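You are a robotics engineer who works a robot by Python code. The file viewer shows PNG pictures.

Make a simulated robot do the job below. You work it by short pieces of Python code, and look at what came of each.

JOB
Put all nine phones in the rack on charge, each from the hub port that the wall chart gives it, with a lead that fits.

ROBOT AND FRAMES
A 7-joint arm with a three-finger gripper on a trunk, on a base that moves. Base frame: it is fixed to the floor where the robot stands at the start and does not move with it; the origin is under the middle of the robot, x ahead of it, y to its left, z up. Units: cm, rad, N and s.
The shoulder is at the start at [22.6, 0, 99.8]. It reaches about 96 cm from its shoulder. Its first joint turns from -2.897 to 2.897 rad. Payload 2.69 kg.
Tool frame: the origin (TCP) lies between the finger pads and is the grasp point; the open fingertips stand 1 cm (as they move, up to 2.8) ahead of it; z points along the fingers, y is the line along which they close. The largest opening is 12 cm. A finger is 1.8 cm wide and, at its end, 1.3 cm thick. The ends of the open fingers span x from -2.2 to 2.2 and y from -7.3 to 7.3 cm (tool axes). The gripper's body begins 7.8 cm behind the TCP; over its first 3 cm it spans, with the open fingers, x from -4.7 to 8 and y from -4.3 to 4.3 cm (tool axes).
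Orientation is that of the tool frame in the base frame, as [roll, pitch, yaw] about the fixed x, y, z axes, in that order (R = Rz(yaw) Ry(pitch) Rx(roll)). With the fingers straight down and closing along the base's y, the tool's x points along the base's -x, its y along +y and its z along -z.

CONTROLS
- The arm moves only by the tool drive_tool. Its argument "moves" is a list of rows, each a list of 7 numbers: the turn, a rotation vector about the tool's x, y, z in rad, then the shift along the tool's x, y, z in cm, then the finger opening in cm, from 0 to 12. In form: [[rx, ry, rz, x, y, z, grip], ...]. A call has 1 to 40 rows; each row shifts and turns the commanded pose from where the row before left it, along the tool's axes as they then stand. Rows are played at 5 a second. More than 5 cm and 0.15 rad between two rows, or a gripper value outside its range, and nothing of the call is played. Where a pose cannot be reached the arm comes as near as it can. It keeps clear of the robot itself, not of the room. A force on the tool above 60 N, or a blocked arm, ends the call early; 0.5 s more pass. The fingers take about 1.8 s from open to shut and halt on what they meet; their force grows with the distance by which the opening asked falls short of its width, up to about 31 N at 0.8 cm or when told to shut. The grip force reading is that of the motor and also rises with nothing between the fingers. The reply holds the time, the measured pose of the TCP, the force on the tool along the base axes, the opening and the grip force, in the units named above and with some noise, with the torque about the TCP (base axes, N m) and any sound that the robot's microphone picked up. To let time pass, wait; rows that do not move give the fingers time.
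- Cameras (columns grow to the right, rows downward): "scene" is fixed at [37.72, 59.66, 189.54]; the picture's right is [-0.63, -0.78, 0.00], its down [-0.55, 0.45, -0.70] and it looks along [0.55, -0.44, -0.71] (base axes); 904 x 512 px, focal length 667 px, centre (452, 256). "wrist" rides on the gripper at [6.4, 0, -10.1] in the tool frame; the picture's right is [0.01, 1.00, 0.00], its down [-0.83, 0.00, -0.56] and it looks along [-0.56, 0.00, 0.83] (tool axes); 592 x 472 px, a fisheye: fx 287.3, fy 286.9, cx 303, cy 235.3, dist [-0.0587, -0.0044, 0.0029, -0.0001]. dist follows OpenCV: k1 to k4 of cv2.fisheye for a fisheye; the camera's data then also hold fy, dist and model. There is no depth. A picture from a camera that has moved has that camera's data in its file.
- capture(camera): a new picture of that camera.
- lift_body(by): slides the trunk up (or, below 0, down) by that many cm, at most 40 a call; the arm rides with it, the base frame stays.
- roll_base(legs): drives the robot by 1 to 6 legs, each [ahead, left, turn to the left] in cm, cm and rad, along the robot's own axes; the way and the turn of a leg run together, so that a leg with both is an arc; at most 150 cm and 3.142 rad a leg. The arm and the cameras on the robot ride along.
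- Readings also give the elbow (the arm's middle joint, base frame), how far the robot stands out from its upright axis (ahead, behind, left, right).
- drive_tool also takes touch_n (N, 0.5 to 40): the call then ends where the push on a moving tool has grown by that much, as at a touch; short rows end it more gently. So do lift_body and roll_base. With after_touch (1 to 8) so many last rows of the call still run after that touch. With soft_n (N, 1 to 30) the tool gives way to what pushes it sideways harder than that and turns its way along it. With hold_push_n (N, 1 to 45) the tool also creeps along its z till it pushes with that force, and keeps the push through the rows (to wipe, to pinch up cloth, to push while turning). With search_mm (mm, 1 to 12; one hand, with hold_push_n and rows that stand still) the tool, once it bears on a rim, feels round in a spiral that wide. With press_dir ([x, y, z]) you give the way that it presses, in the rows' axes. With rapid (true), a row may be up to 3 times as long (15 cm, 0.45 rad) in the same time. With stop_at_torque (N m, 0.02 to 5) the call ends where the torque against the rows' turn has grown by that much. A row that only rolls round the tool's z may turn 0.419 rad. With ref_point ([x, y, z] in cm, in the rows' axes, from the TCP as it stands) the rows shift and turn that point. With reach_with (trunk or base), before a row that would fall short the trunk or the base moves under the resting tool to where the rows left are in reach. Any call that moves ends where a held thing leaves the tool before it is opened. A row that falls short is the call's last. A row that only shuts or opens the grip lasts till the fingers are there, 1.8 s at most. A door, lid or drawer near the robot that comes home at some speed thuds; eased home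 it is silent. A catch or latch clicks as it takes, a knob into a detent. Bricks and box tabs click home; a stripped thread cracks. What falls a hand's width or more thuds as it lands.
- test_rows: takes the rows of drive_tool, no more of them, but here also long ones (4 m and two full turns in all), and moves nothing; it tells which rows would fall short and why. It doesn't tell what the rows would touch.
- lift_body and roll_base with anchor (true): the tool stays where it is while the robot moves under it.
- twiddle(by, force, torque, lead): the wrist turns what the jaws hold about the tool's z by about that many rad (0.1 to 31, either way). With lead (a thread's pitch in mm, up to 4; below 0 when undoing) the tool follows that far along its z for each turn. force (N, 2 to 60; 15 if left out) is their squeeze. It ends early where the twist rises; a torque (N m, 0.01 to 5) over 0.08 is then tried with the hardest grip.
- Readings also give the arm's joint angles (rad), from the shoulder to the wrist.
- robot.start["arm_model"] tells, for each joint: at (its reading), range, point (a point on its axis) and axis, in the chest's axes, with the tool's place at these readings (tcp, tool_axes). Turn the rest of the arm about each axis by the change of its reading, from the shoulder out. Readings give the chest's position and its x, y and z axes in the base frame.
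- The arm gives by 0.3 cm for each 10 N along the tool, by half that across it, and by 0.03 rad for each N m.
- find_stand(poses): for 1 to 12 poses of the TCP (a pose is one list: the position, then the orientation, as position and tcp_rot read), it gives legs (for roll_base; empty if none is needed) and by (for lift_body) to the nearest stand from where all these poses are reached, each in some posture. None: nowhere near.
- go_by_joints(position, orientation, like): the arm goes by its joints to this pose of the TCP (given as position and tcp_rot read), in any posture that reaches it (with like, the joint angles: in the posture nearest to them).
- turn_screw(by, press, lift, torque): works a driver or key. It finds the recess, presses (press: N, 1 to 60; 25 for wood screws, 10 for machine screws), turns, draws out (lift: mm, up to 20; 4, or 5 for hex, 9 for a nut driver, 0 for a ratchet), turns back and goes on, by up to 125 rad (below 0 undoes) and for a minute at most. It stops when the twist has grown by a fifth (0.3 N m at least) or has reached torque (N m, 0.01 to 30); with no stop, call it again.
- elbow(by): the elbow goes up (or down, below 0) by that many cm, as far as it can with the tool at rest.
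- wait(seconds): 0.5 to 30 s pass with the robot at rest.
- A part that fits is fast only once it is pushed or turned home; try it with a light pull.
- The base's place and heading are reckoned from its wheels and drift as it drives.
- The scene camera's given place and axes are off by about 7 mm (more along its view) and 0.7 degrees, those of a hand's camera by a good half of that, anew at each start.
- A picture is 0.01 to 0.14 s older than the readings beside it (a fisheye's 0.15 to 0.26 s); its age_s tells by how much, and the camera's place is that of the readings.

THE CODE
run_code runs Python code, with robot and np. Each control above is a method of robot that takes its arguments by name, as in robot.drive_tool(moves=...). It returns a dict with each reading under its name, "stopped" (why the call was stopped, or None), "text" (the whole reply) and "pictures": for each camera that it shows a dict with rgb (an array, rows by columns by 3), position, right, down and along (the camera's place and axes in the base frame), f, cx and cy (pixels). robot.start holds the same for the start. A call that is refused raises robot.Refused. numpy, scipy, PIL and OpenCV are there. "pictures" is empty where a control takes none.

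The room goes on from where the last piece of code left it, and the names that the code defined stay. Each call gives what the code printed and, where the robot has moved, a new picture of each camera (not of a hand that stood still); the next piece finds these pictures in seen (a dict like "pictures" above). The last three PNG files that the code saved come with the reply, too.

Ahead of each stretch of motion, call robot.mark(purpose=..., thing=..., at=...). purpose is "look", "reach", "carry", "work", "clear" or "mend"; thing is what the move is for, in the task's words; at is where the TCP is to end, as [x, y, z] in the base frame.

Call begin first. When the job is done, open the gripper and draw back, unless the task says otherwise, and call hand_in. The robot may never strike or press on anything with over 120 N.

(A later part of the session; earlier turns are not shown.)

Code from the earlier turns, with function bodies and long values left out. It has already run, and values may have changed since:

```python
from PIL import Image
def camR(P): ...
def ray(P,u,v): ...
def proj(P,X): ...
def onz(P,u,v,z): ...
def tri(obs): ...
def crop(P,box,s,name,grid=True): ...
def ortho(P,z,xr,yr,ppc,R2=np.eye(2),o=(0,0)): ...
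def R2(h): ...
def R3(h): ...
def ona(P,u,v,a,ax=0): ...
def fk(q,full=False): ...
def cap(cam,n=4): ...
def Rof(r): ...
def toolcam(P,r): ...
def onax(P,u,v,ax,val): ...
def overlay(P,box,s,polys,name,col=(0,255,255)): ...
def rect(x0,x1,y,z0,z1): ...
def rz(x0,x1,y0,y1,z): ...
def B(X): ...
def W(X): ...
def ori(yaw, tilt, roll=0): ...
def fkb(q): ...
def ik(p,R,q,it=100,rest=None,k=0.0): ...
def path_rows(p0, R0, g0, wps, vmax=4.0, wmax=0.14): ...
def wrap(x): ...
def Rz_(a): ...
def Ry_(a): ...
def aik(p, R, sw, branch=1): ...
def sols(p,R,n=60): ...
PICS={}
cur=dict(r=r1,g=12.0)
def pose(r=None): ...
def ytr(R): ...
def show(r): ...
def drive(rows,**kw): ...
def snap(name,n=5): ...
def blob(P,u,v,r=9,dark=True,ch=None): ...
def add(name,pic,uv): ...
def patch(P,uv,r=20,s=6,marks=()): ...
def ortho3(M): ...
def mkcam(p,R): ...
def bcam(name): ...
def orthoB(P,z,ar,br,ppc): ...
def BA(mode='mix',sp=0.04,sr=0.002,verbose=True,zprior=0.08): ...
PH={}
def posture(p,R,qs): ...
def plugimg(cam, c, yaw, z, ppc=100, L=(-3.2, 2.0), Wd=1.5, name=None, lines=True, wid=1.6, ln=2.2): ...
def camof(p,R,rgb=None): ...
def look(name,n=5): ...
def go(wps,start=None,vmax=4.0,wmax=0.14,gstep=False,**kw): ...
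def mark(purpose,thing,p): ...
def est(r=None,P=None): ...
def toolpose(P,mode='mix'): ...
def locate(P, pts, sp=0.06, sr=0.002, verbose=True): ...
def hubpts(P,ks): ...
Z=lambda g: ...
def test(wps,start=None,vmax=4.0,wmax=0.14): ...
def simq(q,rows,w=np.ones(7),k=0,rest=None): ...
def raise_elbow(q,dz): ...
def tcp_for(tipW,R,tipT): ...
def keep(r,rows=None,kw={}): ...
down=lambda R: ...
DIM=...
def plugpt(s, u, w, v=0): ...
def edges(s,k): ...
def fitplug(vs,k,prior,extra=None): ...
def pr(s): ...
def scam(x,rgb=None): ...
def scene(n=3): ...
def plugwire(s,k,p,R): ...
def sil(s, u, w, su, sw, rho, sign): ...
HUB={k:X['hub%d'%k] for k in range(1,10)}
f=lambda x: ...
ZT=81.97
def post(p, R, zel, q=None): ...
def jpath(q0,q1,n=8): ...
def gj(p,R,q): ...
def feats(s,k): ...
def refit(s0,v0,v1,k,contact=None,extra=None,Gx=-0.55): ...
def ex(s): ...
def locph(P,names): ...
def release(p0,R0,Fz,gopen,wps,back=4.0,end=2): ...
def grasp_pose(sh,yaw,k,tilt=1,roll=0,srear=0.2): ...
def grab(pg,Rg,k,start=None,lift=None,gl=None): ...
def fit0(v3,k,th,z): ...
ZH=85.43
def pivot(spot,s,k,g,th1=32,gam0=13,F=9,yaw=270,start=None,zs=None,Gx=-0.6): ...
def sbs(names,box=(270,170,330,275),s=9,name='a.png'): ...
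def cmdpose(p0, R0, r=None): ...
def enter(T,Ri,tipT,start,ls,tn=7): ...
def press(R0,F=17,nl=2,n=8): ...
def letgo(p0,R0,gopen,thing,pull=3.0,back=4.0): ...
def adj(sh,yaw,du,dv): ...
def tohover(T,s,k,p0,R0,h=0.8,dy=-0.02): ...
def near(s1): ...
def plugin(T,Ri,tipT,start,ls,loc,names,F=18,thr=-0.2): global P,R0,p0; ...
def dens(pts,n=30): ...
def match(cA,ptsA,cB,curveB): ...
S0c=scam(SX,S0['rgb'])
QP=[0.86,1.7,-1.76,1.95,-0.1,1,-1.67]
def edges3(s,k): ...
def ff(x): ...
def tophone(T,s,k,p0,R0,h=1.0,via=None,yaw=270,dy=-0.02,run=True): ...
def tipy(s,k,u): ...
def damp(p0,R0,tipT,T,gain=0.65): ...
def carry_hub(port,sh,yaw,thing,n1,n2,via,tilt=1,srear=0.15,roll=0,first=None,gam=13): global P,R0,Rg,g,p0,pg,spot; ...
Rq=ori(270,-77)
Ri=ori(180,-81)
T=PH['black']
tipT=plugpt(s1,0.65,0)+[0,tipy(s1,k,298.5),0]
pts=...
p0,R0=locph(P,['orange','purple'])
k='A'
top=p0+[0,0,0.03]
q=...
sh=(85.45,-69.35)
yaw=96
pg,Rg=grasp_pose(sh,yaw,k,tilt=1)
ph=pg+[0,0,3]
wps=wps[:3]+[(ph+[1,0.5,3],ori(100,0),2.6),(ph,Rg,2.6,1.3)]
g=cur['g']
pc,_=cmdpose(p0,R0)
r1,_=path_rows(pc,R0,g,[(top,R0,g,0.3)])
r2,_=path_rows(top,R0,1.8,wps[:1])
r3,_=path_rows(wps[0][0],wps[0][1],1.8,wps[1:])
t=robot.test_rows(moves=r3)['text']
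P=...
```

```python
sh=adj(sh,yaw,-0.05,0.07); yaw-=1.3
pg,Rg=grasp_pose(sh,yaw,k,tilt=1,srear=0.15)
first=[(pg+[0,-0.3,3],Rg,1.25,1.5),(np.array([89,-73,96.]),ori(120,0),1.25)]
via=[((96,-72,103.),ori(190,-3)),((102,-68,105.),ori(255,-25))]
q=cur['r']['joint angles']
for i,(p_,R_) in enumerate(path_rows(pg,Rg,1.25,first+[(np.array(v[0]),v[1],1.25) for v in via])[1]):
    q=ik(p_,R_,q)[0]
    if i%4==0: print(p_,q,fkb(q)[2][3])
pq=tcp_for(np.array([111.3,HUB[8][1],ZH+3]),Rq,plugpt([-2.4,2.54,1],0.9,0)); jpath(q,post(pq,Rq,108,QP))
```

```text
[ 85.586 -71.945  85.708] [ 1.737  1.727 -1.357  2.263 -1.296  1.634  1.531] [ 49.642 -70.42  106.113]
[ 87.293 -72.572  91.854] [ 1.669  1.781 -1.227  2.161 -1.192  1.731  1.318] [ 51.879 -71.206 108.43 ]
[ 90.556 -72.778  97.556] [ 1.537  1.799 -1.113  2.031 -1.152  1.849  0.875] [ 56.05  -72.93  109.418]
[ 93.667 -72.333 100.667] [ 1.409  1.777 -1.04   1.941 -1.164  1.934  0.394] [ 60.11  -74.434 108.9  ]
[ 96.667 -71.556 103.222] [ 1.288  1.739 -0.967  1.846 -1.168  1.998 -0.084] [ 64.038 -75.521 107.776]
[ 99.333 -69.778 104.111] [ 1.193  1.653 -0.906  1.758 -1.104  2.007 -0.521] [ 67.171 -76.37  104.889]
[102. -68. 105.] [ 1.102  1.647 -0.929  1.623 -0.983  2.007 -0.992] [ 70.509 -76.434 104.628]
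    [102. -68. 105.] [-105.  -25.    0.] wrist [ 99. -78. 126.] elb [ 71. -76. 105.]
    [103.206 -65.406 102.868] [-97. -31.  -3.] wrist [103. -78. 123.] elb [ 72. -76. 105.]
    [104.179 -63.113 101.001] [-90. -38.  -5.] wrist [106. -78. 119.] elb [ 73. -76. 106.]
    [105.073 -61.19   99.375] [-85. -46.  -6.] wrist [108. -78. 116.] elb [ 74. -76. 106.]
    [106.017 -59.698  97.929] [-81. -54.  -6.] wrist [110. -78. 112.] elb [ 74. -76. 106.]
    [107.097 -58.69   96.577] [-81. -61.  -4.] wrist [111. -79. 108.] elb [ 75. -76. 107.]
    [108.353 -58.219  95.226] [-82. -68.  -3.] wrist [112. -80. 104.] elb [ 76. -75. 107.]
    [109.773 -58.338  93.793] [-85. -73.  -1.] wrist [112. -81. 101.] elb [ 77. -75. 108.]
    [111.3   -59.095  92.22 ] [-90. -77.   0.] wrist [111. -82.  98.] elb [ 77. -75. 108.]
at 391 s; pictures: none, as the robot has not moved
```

```python
carry_hub(8,sh,yaw,'white lead to hub port 8','w113','w114',via,first=first)
```

```text
t 392.9 p [ 85.648 -71.861  84.78 ] ytr [94.461  1.261 -0.149] F [-0.795  0.22   0.4  ] T [ 0.006  0.031 -0.02 ] open 1.61 11.6 
  q [1.737, 1.71, -1.363, 2.269, -1.307, 1.634, 1.539] elbow [ 49.658 -70.285 105.03 ] stop None
  >> mean force: [0.18, 0.04, 0.09]
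  >> joints allow a turn about the tool's z of: [1.396, -4.538]
[ 85.657 -71.815  84.839] [94.499  1.315 -0.219]
every row is in reach
t 398.2 p [102.014 -67.851 105.12 ] ytr [-104.782  -24.924   -0.083] F [-0.374  0.557 -0.6  ] T [-0.036 -0.003  0.04 ] open 1.61 11.0 
  q [1.213, 1.834, -1.11, 1.623, -0.824, 1.84, -1.129] elbow [ 67.044 -74.951 110.64 ] stop None
  >> joints allow a turn about the tool's z of: [0.873, -1.92]
t 400.0 p [111.305 -59.147  92.27 ] ytr [-90.02  -77.064  -0.136] F [ 0.36   0.026 -0.6  ] T [-0.022  0.001  0.02 ] open 1.61 11.7 
  q [0.944, 1.772, -1.862, 1.426, 0.005, 1.599, -1.836] elbow [ 76.638 -75.519 105.78 ] stop None
[111.29  -59.022  92.258]
at 401 s; pictures: scene, wrist, a.png
```

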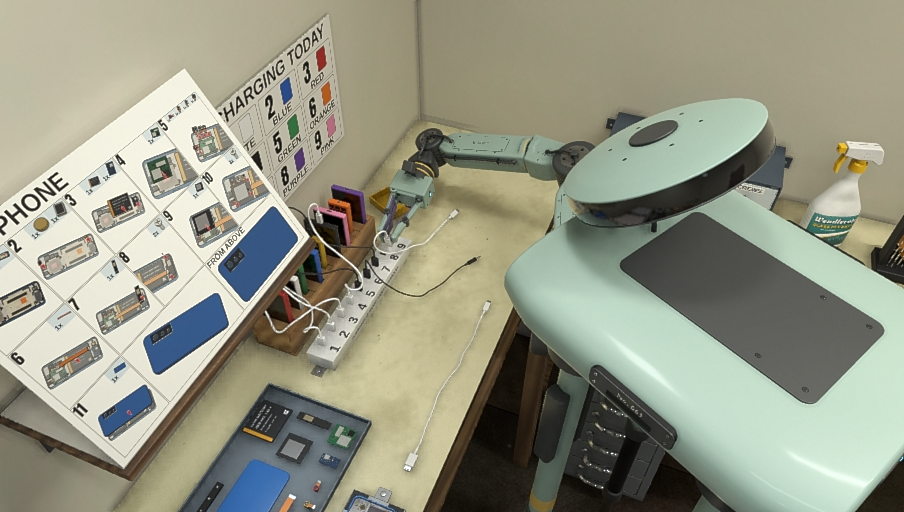

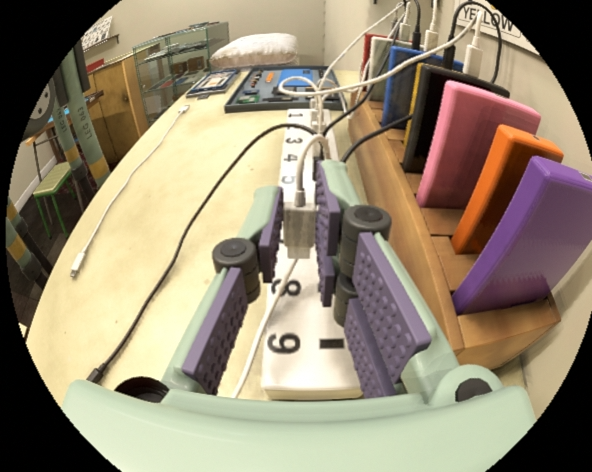

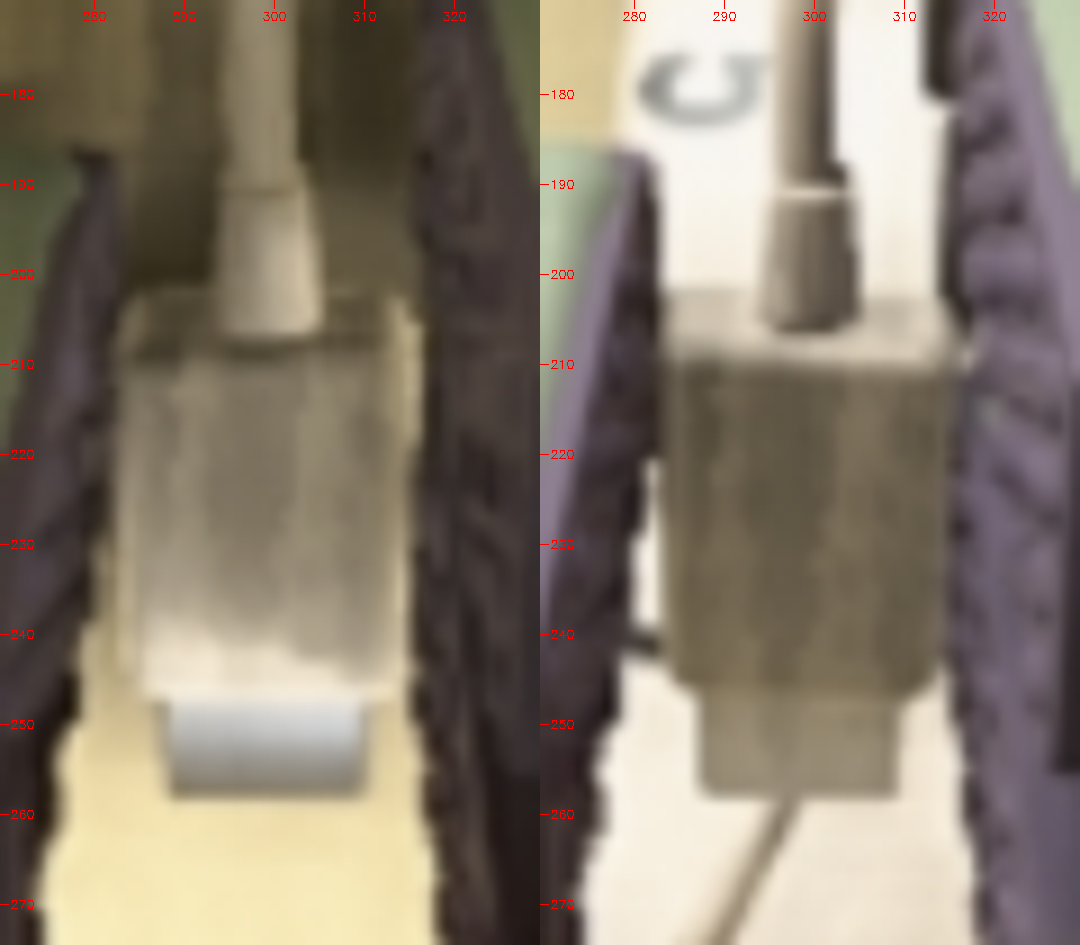

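```python
p0,R0=locate(P,hubpts(P,(9,)))
S=scene(5); crop(S,(355,205,465,285),10,'a.png'); overlay(P['cam'],(220,120,380,410),4,[[np.array([111.3,HUB[8][1],ZH])],[HUB[8]],[HUB[9]]],'b.png')
```

```text
locate d [-0.081 -0.025 -0.017] [-0.008  0.031 -0.012] px [-0.066  0.029] 
  pose [111.211 -59.048  92.236] [-90.005 -76.916  -0.152]
at 404 s; pictures: a.png, b.png
```

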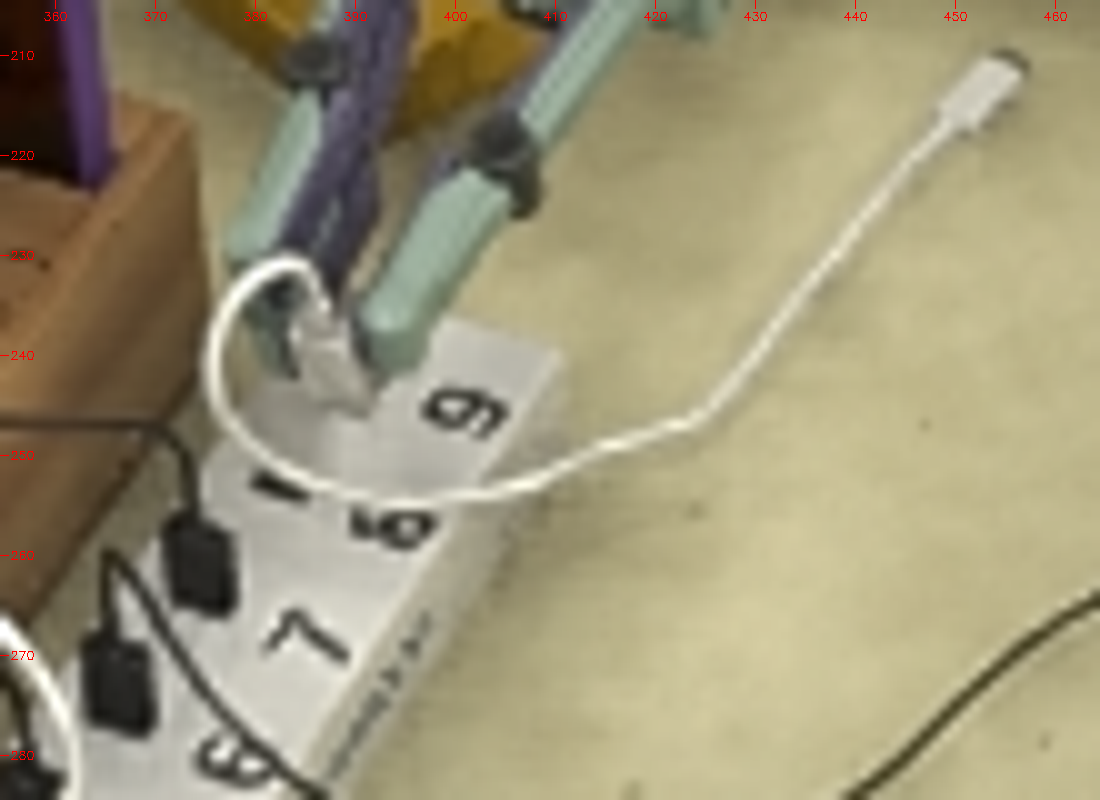

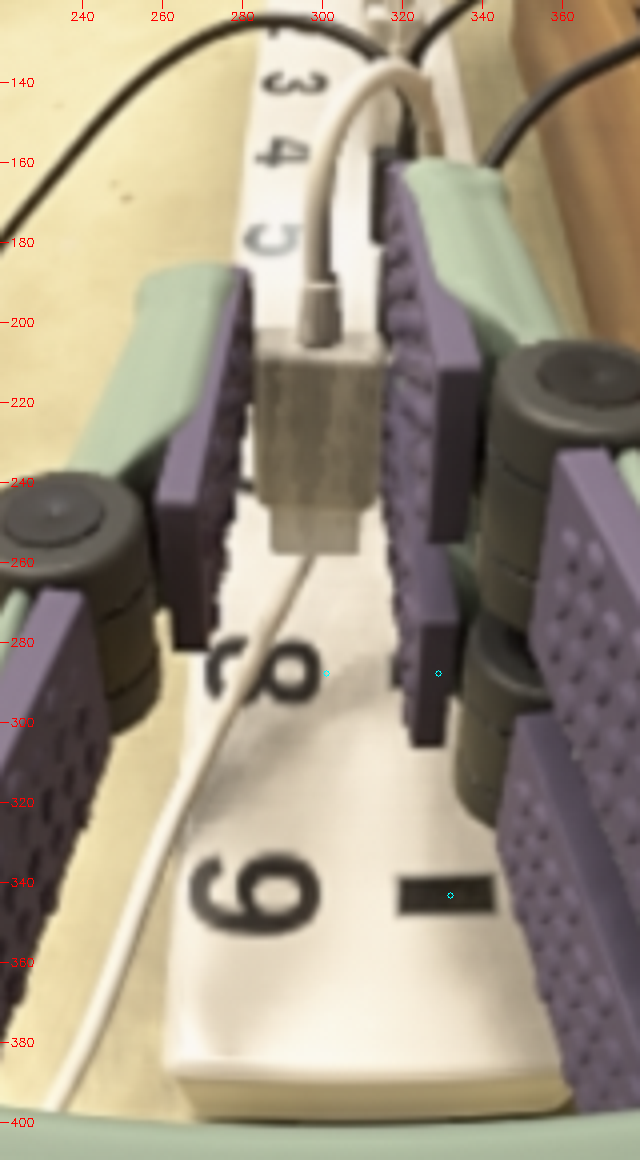

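```python
curve=[(387,236),(385.5,232),(383,230.8),(379,233),(376.5,238),(376,243),(378,247.5),(382,251.5),(388,253.8),(394,254.5),(400,254.3),(408,252.8),(415,249),(424,246.3),(430,240),(440,226),(448,217)]
out=match(P['cam'],[(299,175),(303,148),(317,136),(326,145),(329,157),(296,260),(287,277),(278,295),(268,315),(257,340),(245,370),(234,395)],S,curve)
```

```text
[111.207 -56.277  93.118] 0.1
[111.383 -55.638  94.19 ] 0.0
[112.062 -53.623  93.78 ] 0.9
[112.406 -54.003  93.394] 3.3
[112.601 -54.415  92.928] 2.4
[110.999 -56.333  86.979] 0.1
[110.457 -57.124  86.305] 0.2
[109.907 -58.028  85.656] 0.0
[109.305 -59.1    85.013] 0.1
[108.62  -60.528  84.281] 0.2
[107.958 -62.419  83.778] 0.2
[107.261 -64.045  83.211] 0.0
at 404 s; pictures: none, as the robot has not moved
```

```python
k='A'; v0=[190.8,202.0,210.2,247.0,258.2]; s0=fit0([v0[1],v0[3],v0[4]],k,1.3,2.52)
spot=(112.9,-59.25); tipT=plugpt(s0,0.91,0); Ra=ori(270,-77)
pa=tcp_for(np.array([*spot,ZH+1.0]),Ra,tipT)
mark('carry','white lead to hub port 8',pa)
rows,_=path_rows(p0,R0,g,[(pa+[0,0,1.2],Ra,g,1.2),(pa,Ra,g,0.7)]); drive(rows+[Z(g)]*2)
P=look('w115'); p0,R0=P['pose']; overlay(P['cam'],(220,120,380,410),4,[[np.array([*spot,ZH])],[HUB[8]],[HUB[9]]],'b.png'); S=scene(5); crop(S,(355,205,465,285),10,'a.png')
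```

```text
plug0 [-2.308  2.52   1.337] [ 0.083 -0.464  0.399  0.003  0.052]
t 405.5 p [113.071 -61.123  90.   ] ytr [-90.039 -76.952   0.292] F [-0.731 -0.276  0.3  ] T [-0.04   0.011  0.   ] open 1.61 11.6 
  q [0.88, 1.723, -1.888, 1.292, -0.017, 1.66, -1.862] elbow [ 79.062 -75.5   103.54 ] stop None
  >> mean force: [0.07, -0.18, 0.49]
  >> joints allow a turn about the tool's z of: [5.236, -1.745]
at 406 s; pictures: scene, wrist, b.png, a.png
```

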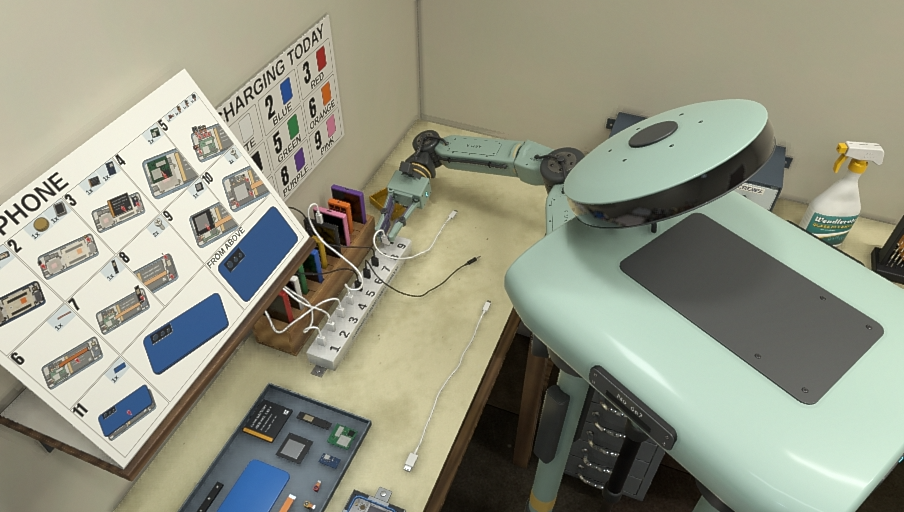

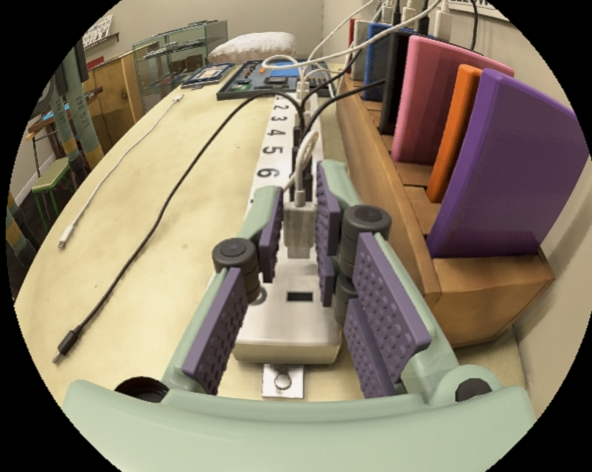

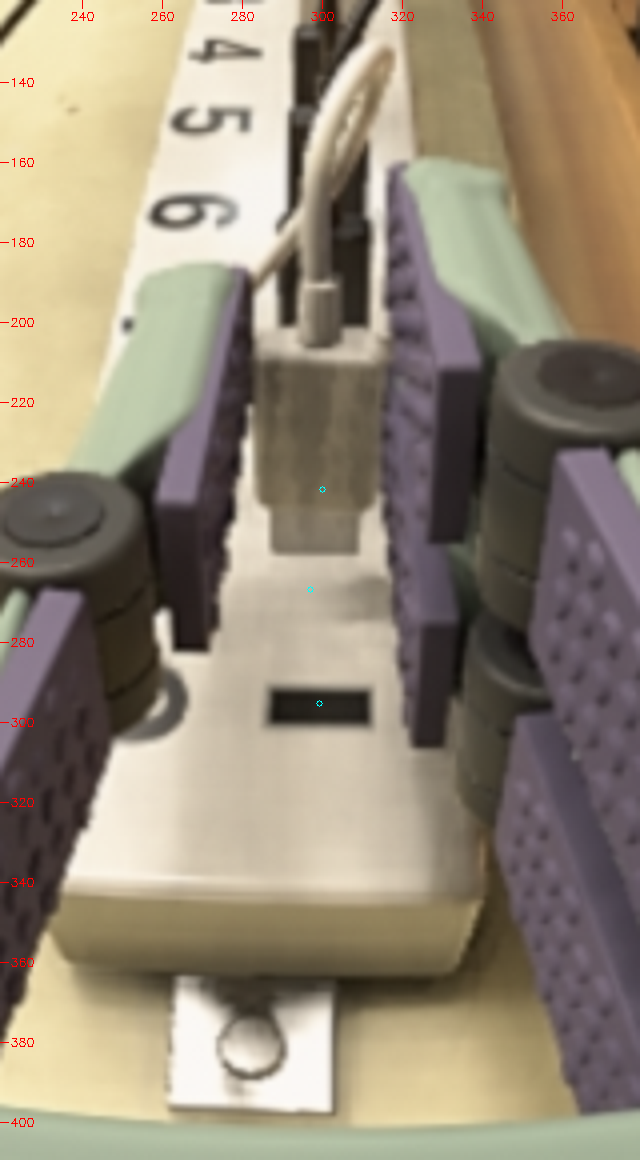

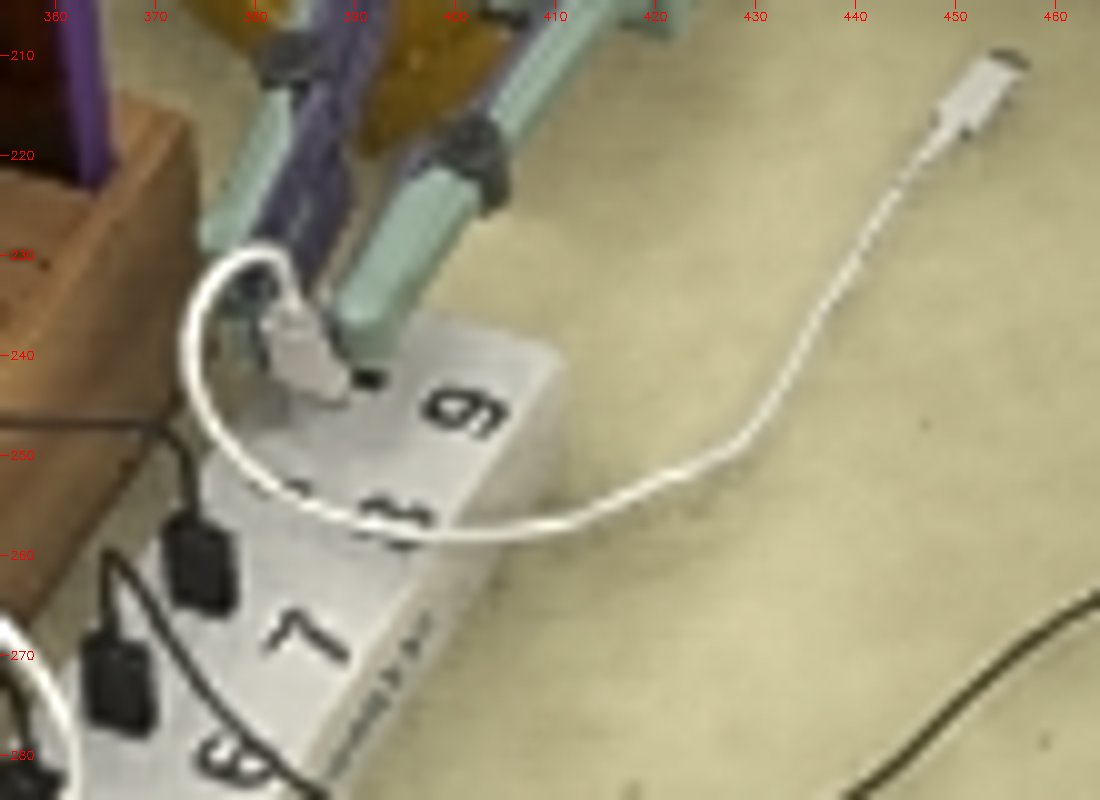

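```python
p0,R0=locate(P,hubpts(P,(9,)))
mark('work','white lead for port 8: stand the plug up in the grip',tcp_for(np.array([*spot,ZH]),ori(270,-61),tipT))
r=pivot(spot,s0,k,g,th1=29,gam0=13,F=8,zs=ZH,Gx=-0.55,start=damp(p0,R0,tipT,np.array([*spot,ZH]),0.5))
P=look('w116'); p0,R0=locate(P,hubpts(P,(9,))); sbs(['w115','w116'])
```

```text
locate d [0.014 0.042 0.024] [ 0.012 -0.004  0.   ] px [ 0.013 -0.043] 
  pose [113.019 -60.958  90.107] [-89.932 -77.053   0.239]
t 406.5 p [112.872 -60.884  89.44 ] ytr [-90.03  -77.008  -0.227] F [0.049 0.087 0.2  ] T [ 0.017 -0.01   0.05 ] open 1.61 12.1 
  q [0.876, 1.717, -1.906, 1.292, -0.021, 1.655, -1.871] elbow [ 79.202 -75.395 103.66 ] stop None
  >> joints allow a turn about the tool's z of: [5.236, -1.745]
t 409.6 p [112.956 -61.001  89.53 ] ytr [-89.589 -61.479   0.098] F [-0.51   3.161  9.   ] T [ 0.309 -0.002  0.06 ] open 1.61 11.8 
  q [0.888, 1.852, -1.899, 1.375, -0.161, 1.553, -1.85] elbow [ 78.393 -74.306 108.26 ] stop None
  >> mean force: [-1.65, 2.17, 9.62]
  >> joints allow a turn about the tool's z of: [5.236, -1.745]
locate d [-0.02   0.008  0.003] [ 0.002  0.005 -0.   ] px [-0.019 -0.008] 
  pose [112.887 -60.991  89.597] [-89.645 -61.463   0.078]
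at 410 s; pictures: scene, wrist, a.png
```

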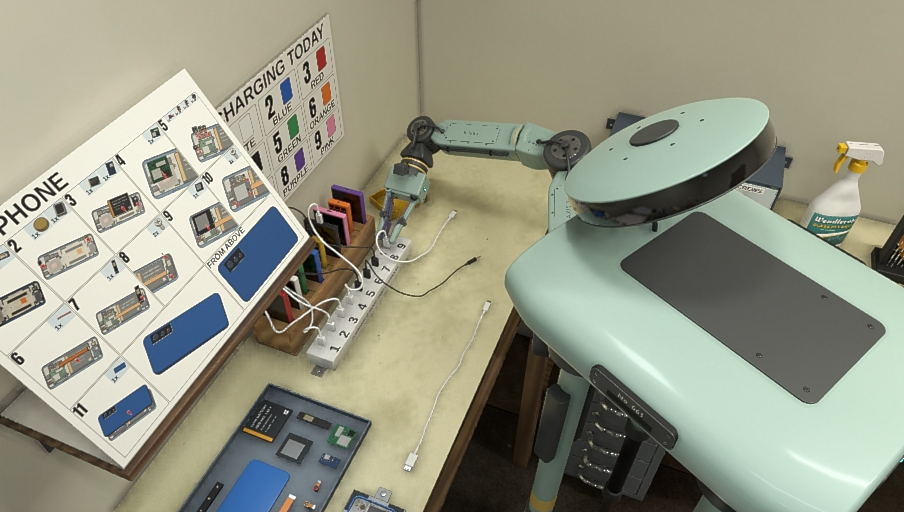

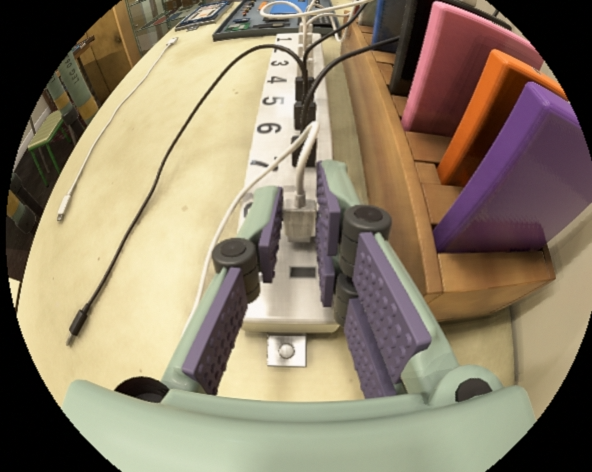

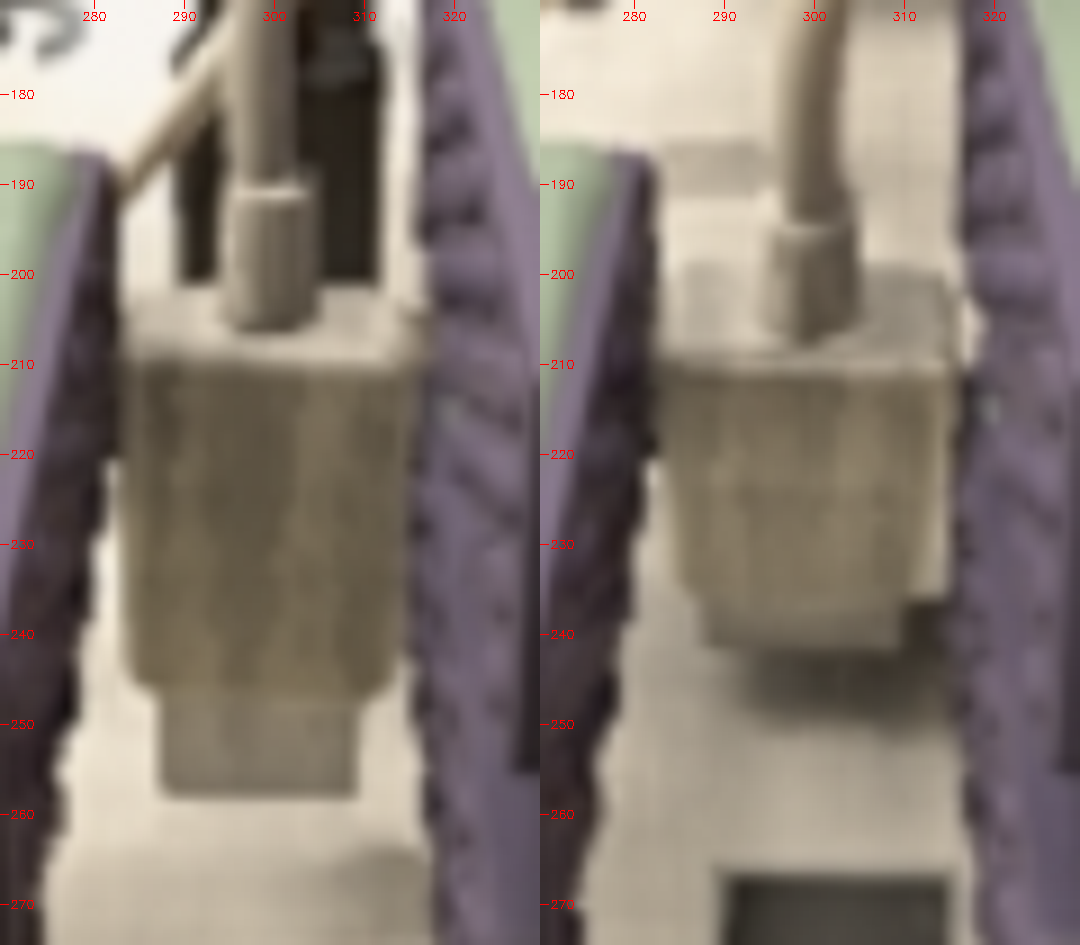

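```python
s1=refit(s0,v0,[195,199,211,237.0,241.7],k,contact=(p0,R0,ZH),Gx=-0.55)
T=HUB[8]
mark('carry','white lead to hub port 8',tcp_for(T,ori(270,-65),plugpt(s1,0.9,0)))
tipT,Ri=tohover(T,s1,k,p0,R0)
P=look('w117'); p0,R0=P['pose']; print(p0+R0@tipT-T, proj(P['cam'],T)); sbs(['w116','w117'],(270,180,330,285))
```

```text
plug [-1.982  3.203 23.674] res [ 0.961 -0.681  0.662 -2.063  1.719  0.892  0.087 -0.115] slip [0.178 0.    0.017] corner above shoulder 0.01 off axis 0.57
t 410.9 p [113.326 -59.636  89.99 ] ytr [-90.01  -65.892  -0.295] F [ 0.905  0.178 -0.1  ] T [0.032 0.016 0.02 ] open 1.61 11.3 
  q [0.89, 1.819, -1.876, 1.391, -0.124, 1.546, -1.824] elbow [ 78.583 -74.804 107.28 ] stop None
  >> mean force: [-0.17, -0.02, -0.3]
  >> joints allow a turn about the tool's z of: [5.236, -1.745]
[ 0.182 -0.12   0.627] [296.003 243.165]
at 411 s; pictures: scene, wrist, a.png
```

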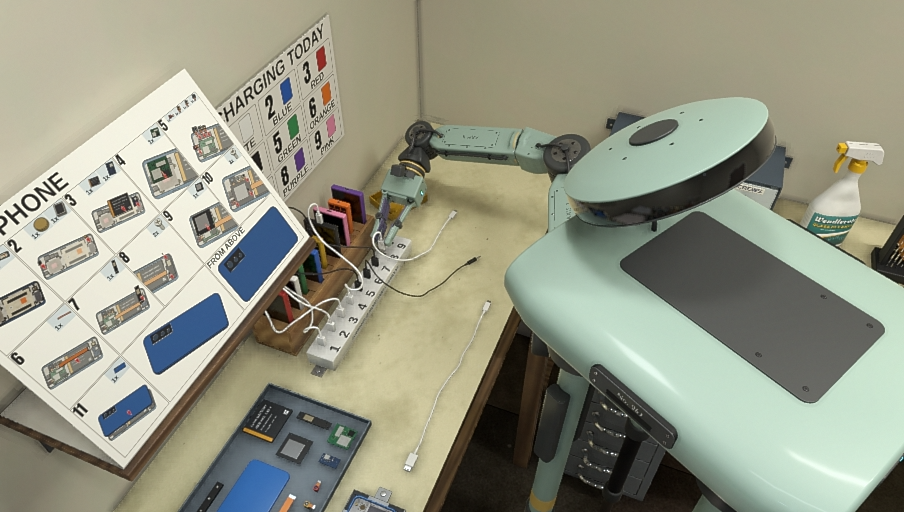

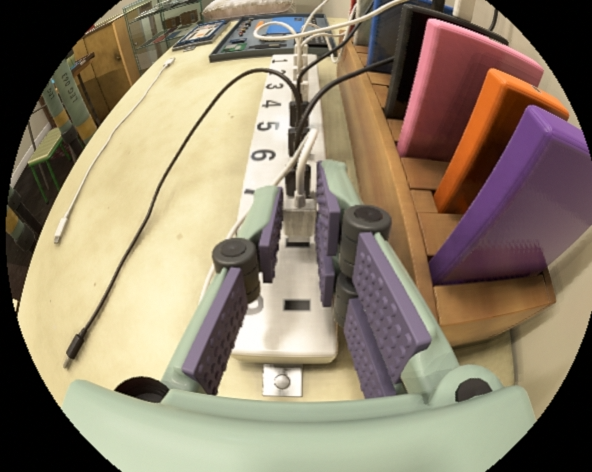

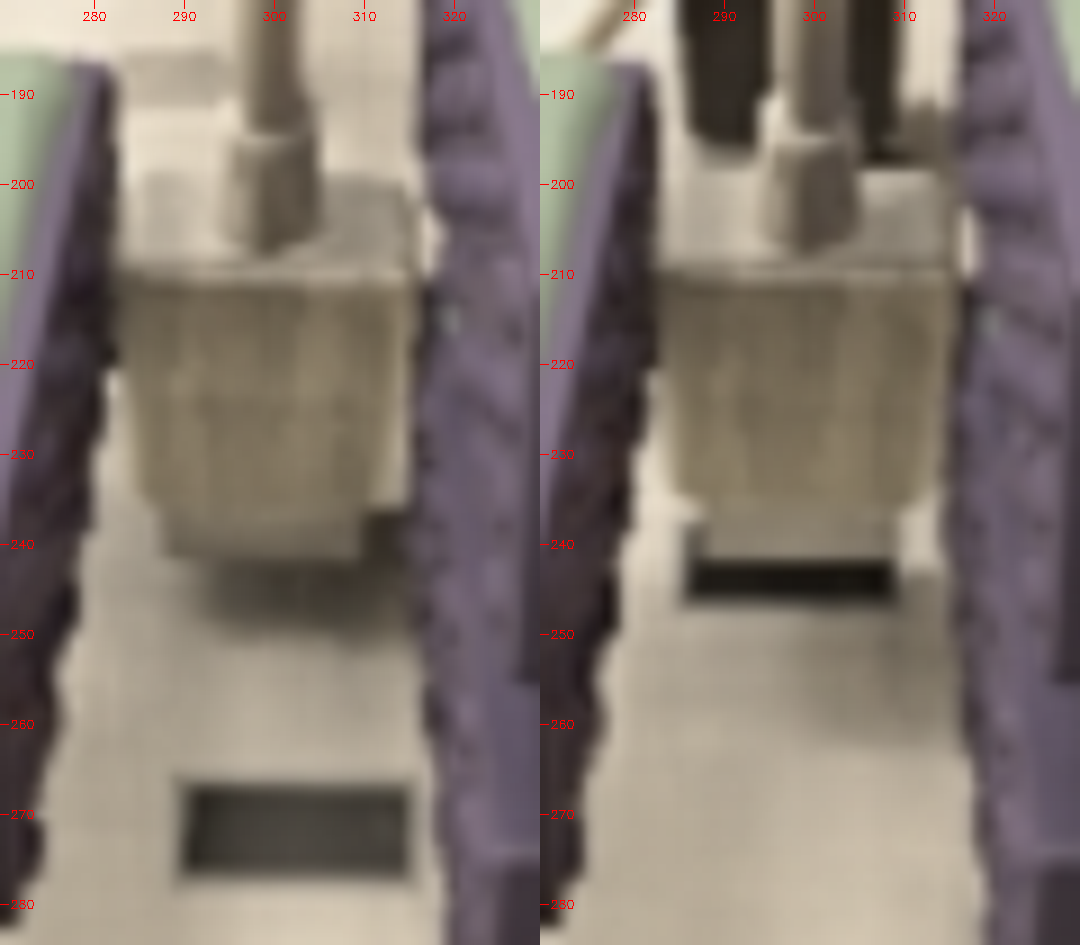

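```python
s2=refit(s0,v0,[195,198.3,211,236.4,241.6],k,extra=near(s1),Gx=-0.55)
p0,R0=locate(P,[(T,np.array([297.35,242.3]),0.25)]+hubpts(P,(9,)))
tipT=plugpt(s2,DIM[k]['ls']+0.02,0)+[0,tipy(s2,k,298.5),0]; Ri=ori(270,-(90-s2[2])); print(p0+R0@tipT-T)
mark('work','white lead into hub port 8',tcp_for(T-[0,0,0.88],Ri,tipT))
ok=plugin(T,Ri,tipT,damp(p0,R0,tipT,T),0.88,lambda P:locate(P,hubpts(P,(9,))),['w118','w119'],thr=-0.27); print(ok)
```

```text
plug [-1.967  3.212 23.769] res [ 0.326  0.245  0.122 -1.199  0.891  0.964  0.121  0.242  0.117] slip [0.193 0.    0.024] corner above shoulder 0.0 off axis 0.59
locate d [-0.048 -0.032 -0.031] [-0.016  0.013  0.081] px [-0.456  0.089  0.309 -0.044] 
  pose [113.228 -59.595  90.045] [-90.038 -65.729  -0.27 ]
[ 0.102 -0.136  0.606]
t 413.9 p [112.997 -59.588  89.1  ] ytr [-90.747 -66.349   0.06 ] F [ 1.03  -0.008 -0.1  ] T [ 0.014  0.004 -0.02 ] open 1.63 11.1 
  q [0.902, 1.796, -1.876, 1.405, -0.133, 1.529, -1.833] elbow [ 78.147 -75.086 106.83 ] stop stopped in row 13: the force on the tool changed by as much as was asked; the commanded pose now lies on the row's line, as far along as the tool got
  >> joints allow a turn about the tool's z of: [5.236, -1.745]
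  >> stopped in row 13: the force on the tool changed by as much as was asked; the commanded pose now lies on the row's line, as far along as the tool got
locate d [ 0.068 -0.035 -0.012] [-0.007 -0.014  0.006] px [0.051 0.03 ] 
  pose [113.07  -59.525  89.14 ] [-90.691 -66.402   0.095]
tip [-0.006 -0.019 -0.273]
t 416.5 p [113.117 -59.598  88.59 ] ytr [-90.138 -67.157   0.525] F [ 0.148  0.261 18.6  ] T [ 0.322 -0.102  0.02 ] open 1.58 30.6 
  q [0.895, 1.773, -1.876, 1.391, -0.141, 1.538, -1.845] elbow [ 78.463 -74.954 105.99 ] stop None
  >> mean force: [0.27, -0.01, 14.58]
  >> joints allow a turn about the tool's z of: [5.236, -1.745]
  >> heard: snap
locate d [-0.051  0.019  0.007] [ 0.003  0.009 -0.005] px [-0.038 -0.017] 
  pose [113.071 -59.511  88.477] [-90.137 -67.155   0.519]
tip [ 0.003  0.047 -0.908]
True
at 417 s; pictures: scene, wrist, a.png
```

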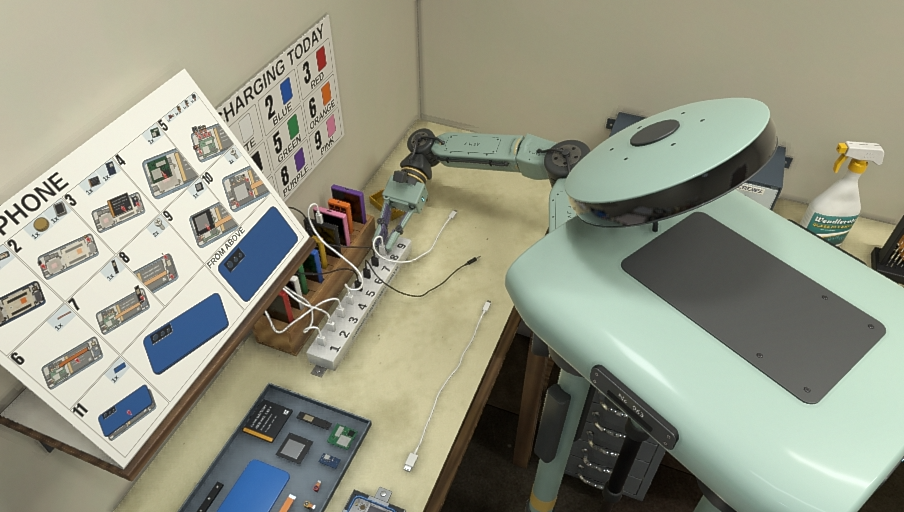

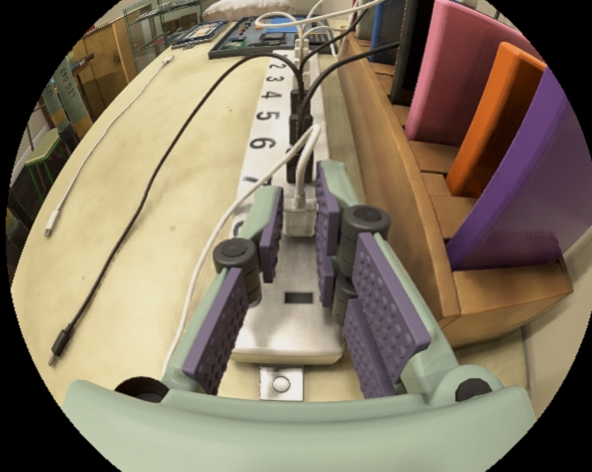

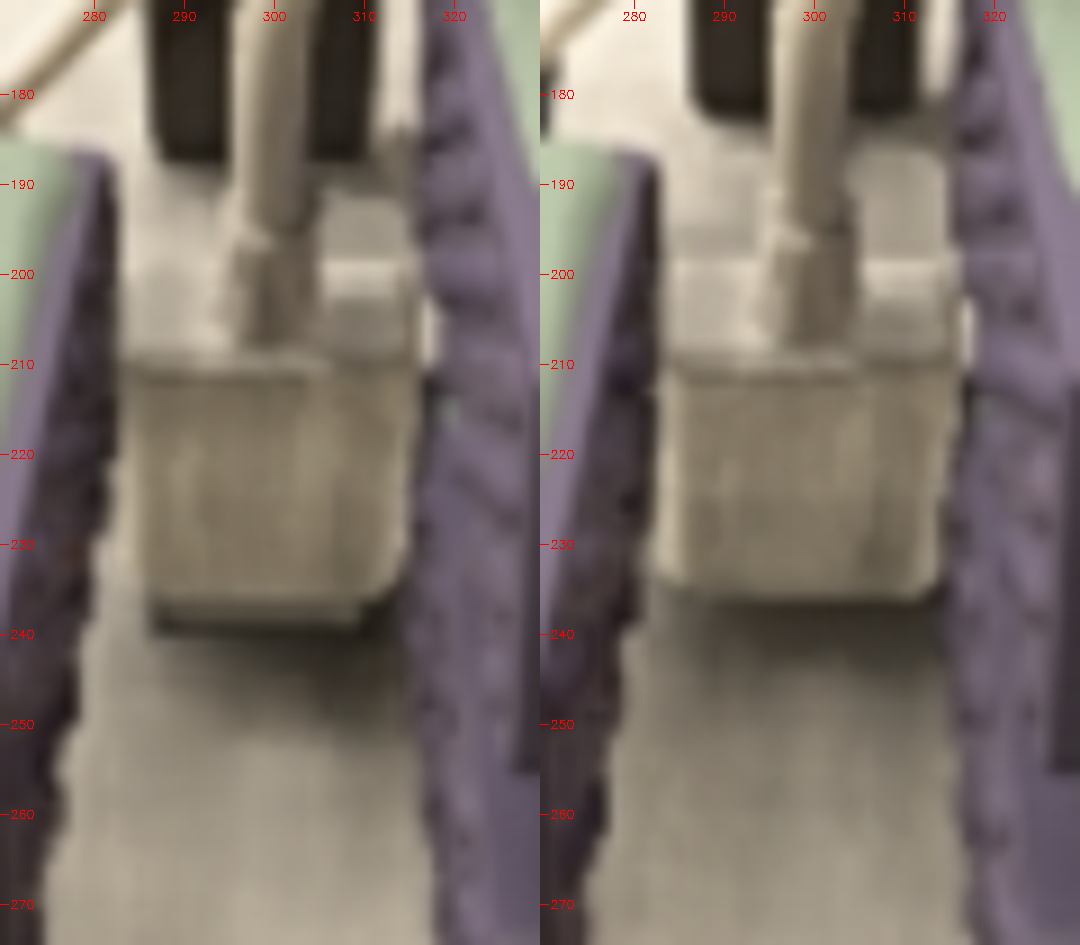

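```python
S=scene(5); sh=(88.1,-15.6); yaw=90
Image.fromarray(np.hstack([plugimg(S,sh,yaw,ZT+0.7,Wd=1.6,ppc=90),plugimg(PICS['w93']['cam'],sh,yaw,ZT+0.7,Wd=1.6,ppc=90)])).save('a.png')
pg,Rg=grasp_pose(sh,yaw,k,tilt=1); ph=pg+[0,0,3]
qh=post(ph,Rg,112,[0.0,1.9,-1.3,2.4,-1.1,1.5,-2.7]); print(qh,fkb(qh)[2][3])
end=p0+[0,0,0.2]-4*R0[:,2]+[0,0,0.5]
wps=[(np.array([107,-62,98.]),ori(280,-42),2.6),(np.array([98,-48,99.]),ori(330,-10),2.6)]
q=cur['r']['joint angles']
for p_,R_ in path_rows(p0,R0,2,[(end,R0,2)]+wps)[1]: q=ik(p_,R_,q)[0]
print(q); jpath(q,qh)
wps2=wps+[(np.array([91,-27,95.]),ori(50,0),2.6),(ph+[0,-1,2],ori(86,1),2.6),(ph,Rg,2.6,1.3)]
rows=test([(end,R0,2.6)]+wps2+[(pg,Rg,2.6)],start=(p0,R0))
```

```text
[-0.062  1.888 -1.276  2.442 -1.153  1.494 -2.684] [101.128 -52.252 111.986]
[ 1.1    2.164 -1.167  2.148 -0.706  1.606 -1.966]
    [ 98. -48.  99.] [-30. -10.   0.] wrist [102. -50. 122.] elb [ 71. -70. 121.]
    [ 98.776 -44.276  97.421] [-15.  -9.   1.] wrist [102. -45. 121.] elb [ 76. -70. 120.]
    [ 99.042 -40.369  95.879] [-1. -8.  1.] wrist [102. -41. 119.] elb [ 80. -69. 119.]
    [ 98.748 -36.355  94.38 ] [14. -6.  1.] wrist [101. -36. 118.] elb [ 84. -68. 118.]
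    [ 97.856 -32.322  92.928] [29. -5.  1.] wrist [100. -32. 116.] elb [ 88. -66. 117.]
    [ 96.341 -28.37   91.529] [44. -3.  1.] wrist [ 98. -28. 115.] elb [ 92. -64. 116.]
    [ 94.197 -24.605  90.189] [59. -2.  1.] wrist [ 95. -24. 114.] elb [ 96. -60. 114.]
    [ 91.438 -21.142  88.913] [75. -0.  1.] wrist [ 92. -21. 112.] elb [ 99. -57. 113.]
    [ 88.1   -18.096  87.708] [90.  1. -0.] wrist [ 88. -19. 111.] elb [101. -52. 112.]
33 rows; own ik [-0.029  2.1   -1.432  2.471 -1.133  1.227 -2.757] [ 98.071 -51.774 118.382] | every row is in reach
at 417 s; pictures: scene, wrist, a.png
```

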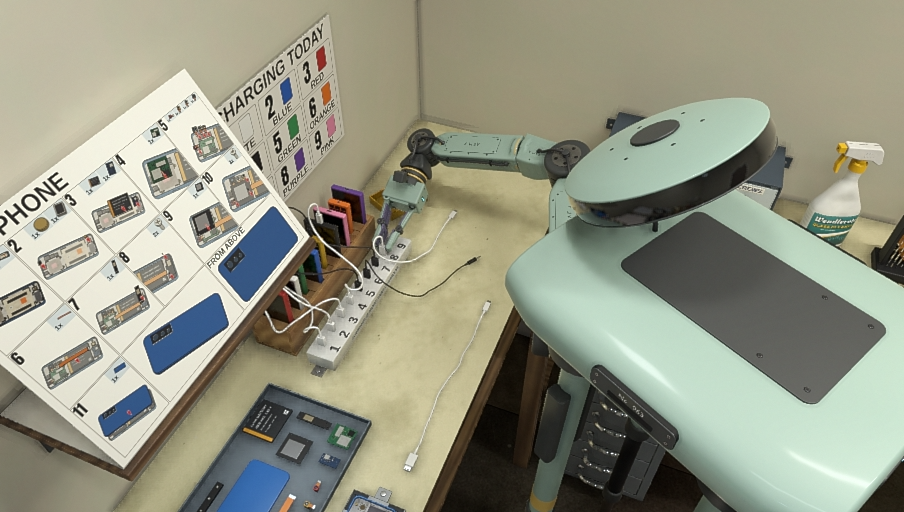

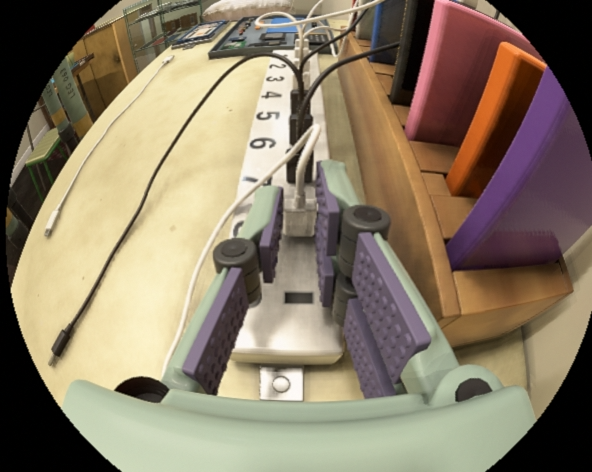

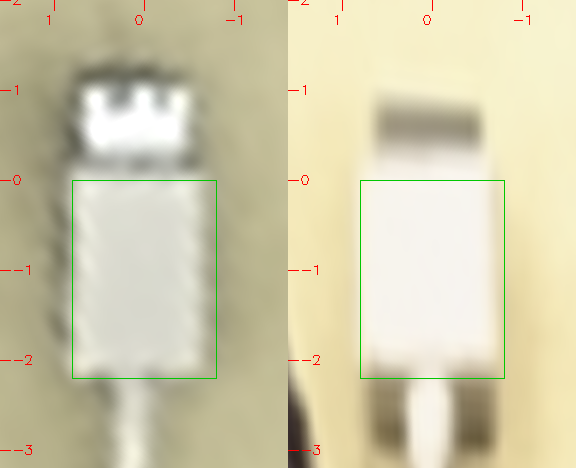

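```python
sh=(88.05,-15.45); pg,Rg=grasp_pose(sh,yaw,k,tilt=1); ph=pg+[0,0,3]
mark('work','white lead in port 8: light pull',p0)
end,Re=letgo(p0,R0,2.6,'white lead in port 8',pull=5)
wps2=wps+[(np.array([91,-27,95.]),ori(50,0),2.6),(ph+[0,-1,2],ori(86,1),2.6),(ph,Rg,2.6,1.3)]
rows,_=path_rows(end,Re,2.6,wps2); t=robot.test_rows(moves=rows)['text']; print(t)
if 'every row' in t:
    mark('reach','white lead for port 9',ph)
    drive(rows+[Z(2.6)]*2)
    P=look('w120'); plugimg(P['cam'],sh,yaw,ZT+0.75,name='a.png'); print(P['pose'][0])
```

```text
t 417.6 p [113.124 -59.567  88.62 ] ytr [-90.228 -66.581   0.355] F [-0.238  0.594 -0.8  ] T [-0.054 -0.096 -0.05 ] open 1.58 31.1 
  q [0.901, 1.778, -1.871, 1.4, -0.15, 1.532, -1.836] elbow [ 78.344 -74.738 105.88 ] stop None
  >> mean force: [-0.29, 0.37, 0.29]
  >> joints allow a turn about the tool's z of: [5.236, -1.745]
pull -0.8
t 419.1 p [113.003 -63.233  90.87 ] ytr [-90.279 -66.406   0.105] F [-0.409 -0.113 -0.3  ] T [ 0.005  0.009 -0.03 ] open 2.6 0.1 
  q [0.887, 1.798, -1.869, 1.274, -0.133, 1.651, -1.84] elbow [ 78.555 -74.995 106.69 ] stop None
  >> joints allow a turn about the tool's z of: [5.236, -1.745]
every row is in reach
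t 425.9 p [ 88.301 -18.006  87.43 ] ytr [89.768  0.516  0.206] F [-0.412  0.693  0.2  ] T [-0.026  0.015  0.03 ] open 2.6 0.1 
  q [-0.089, 1.836, -1.271, 2.435, -1.173, 1.548, -2.66] elbow [102.007 -51.658 110.1  ] stop None
  >> mean force: [0.16, 0.03, -0.12]
  >> joints allow a turn about the tool's z of: [5.76, -0.349]
[ 88.206 -17.975  87.284]
at 426 s; pictures: scene, wrist, a.png
```

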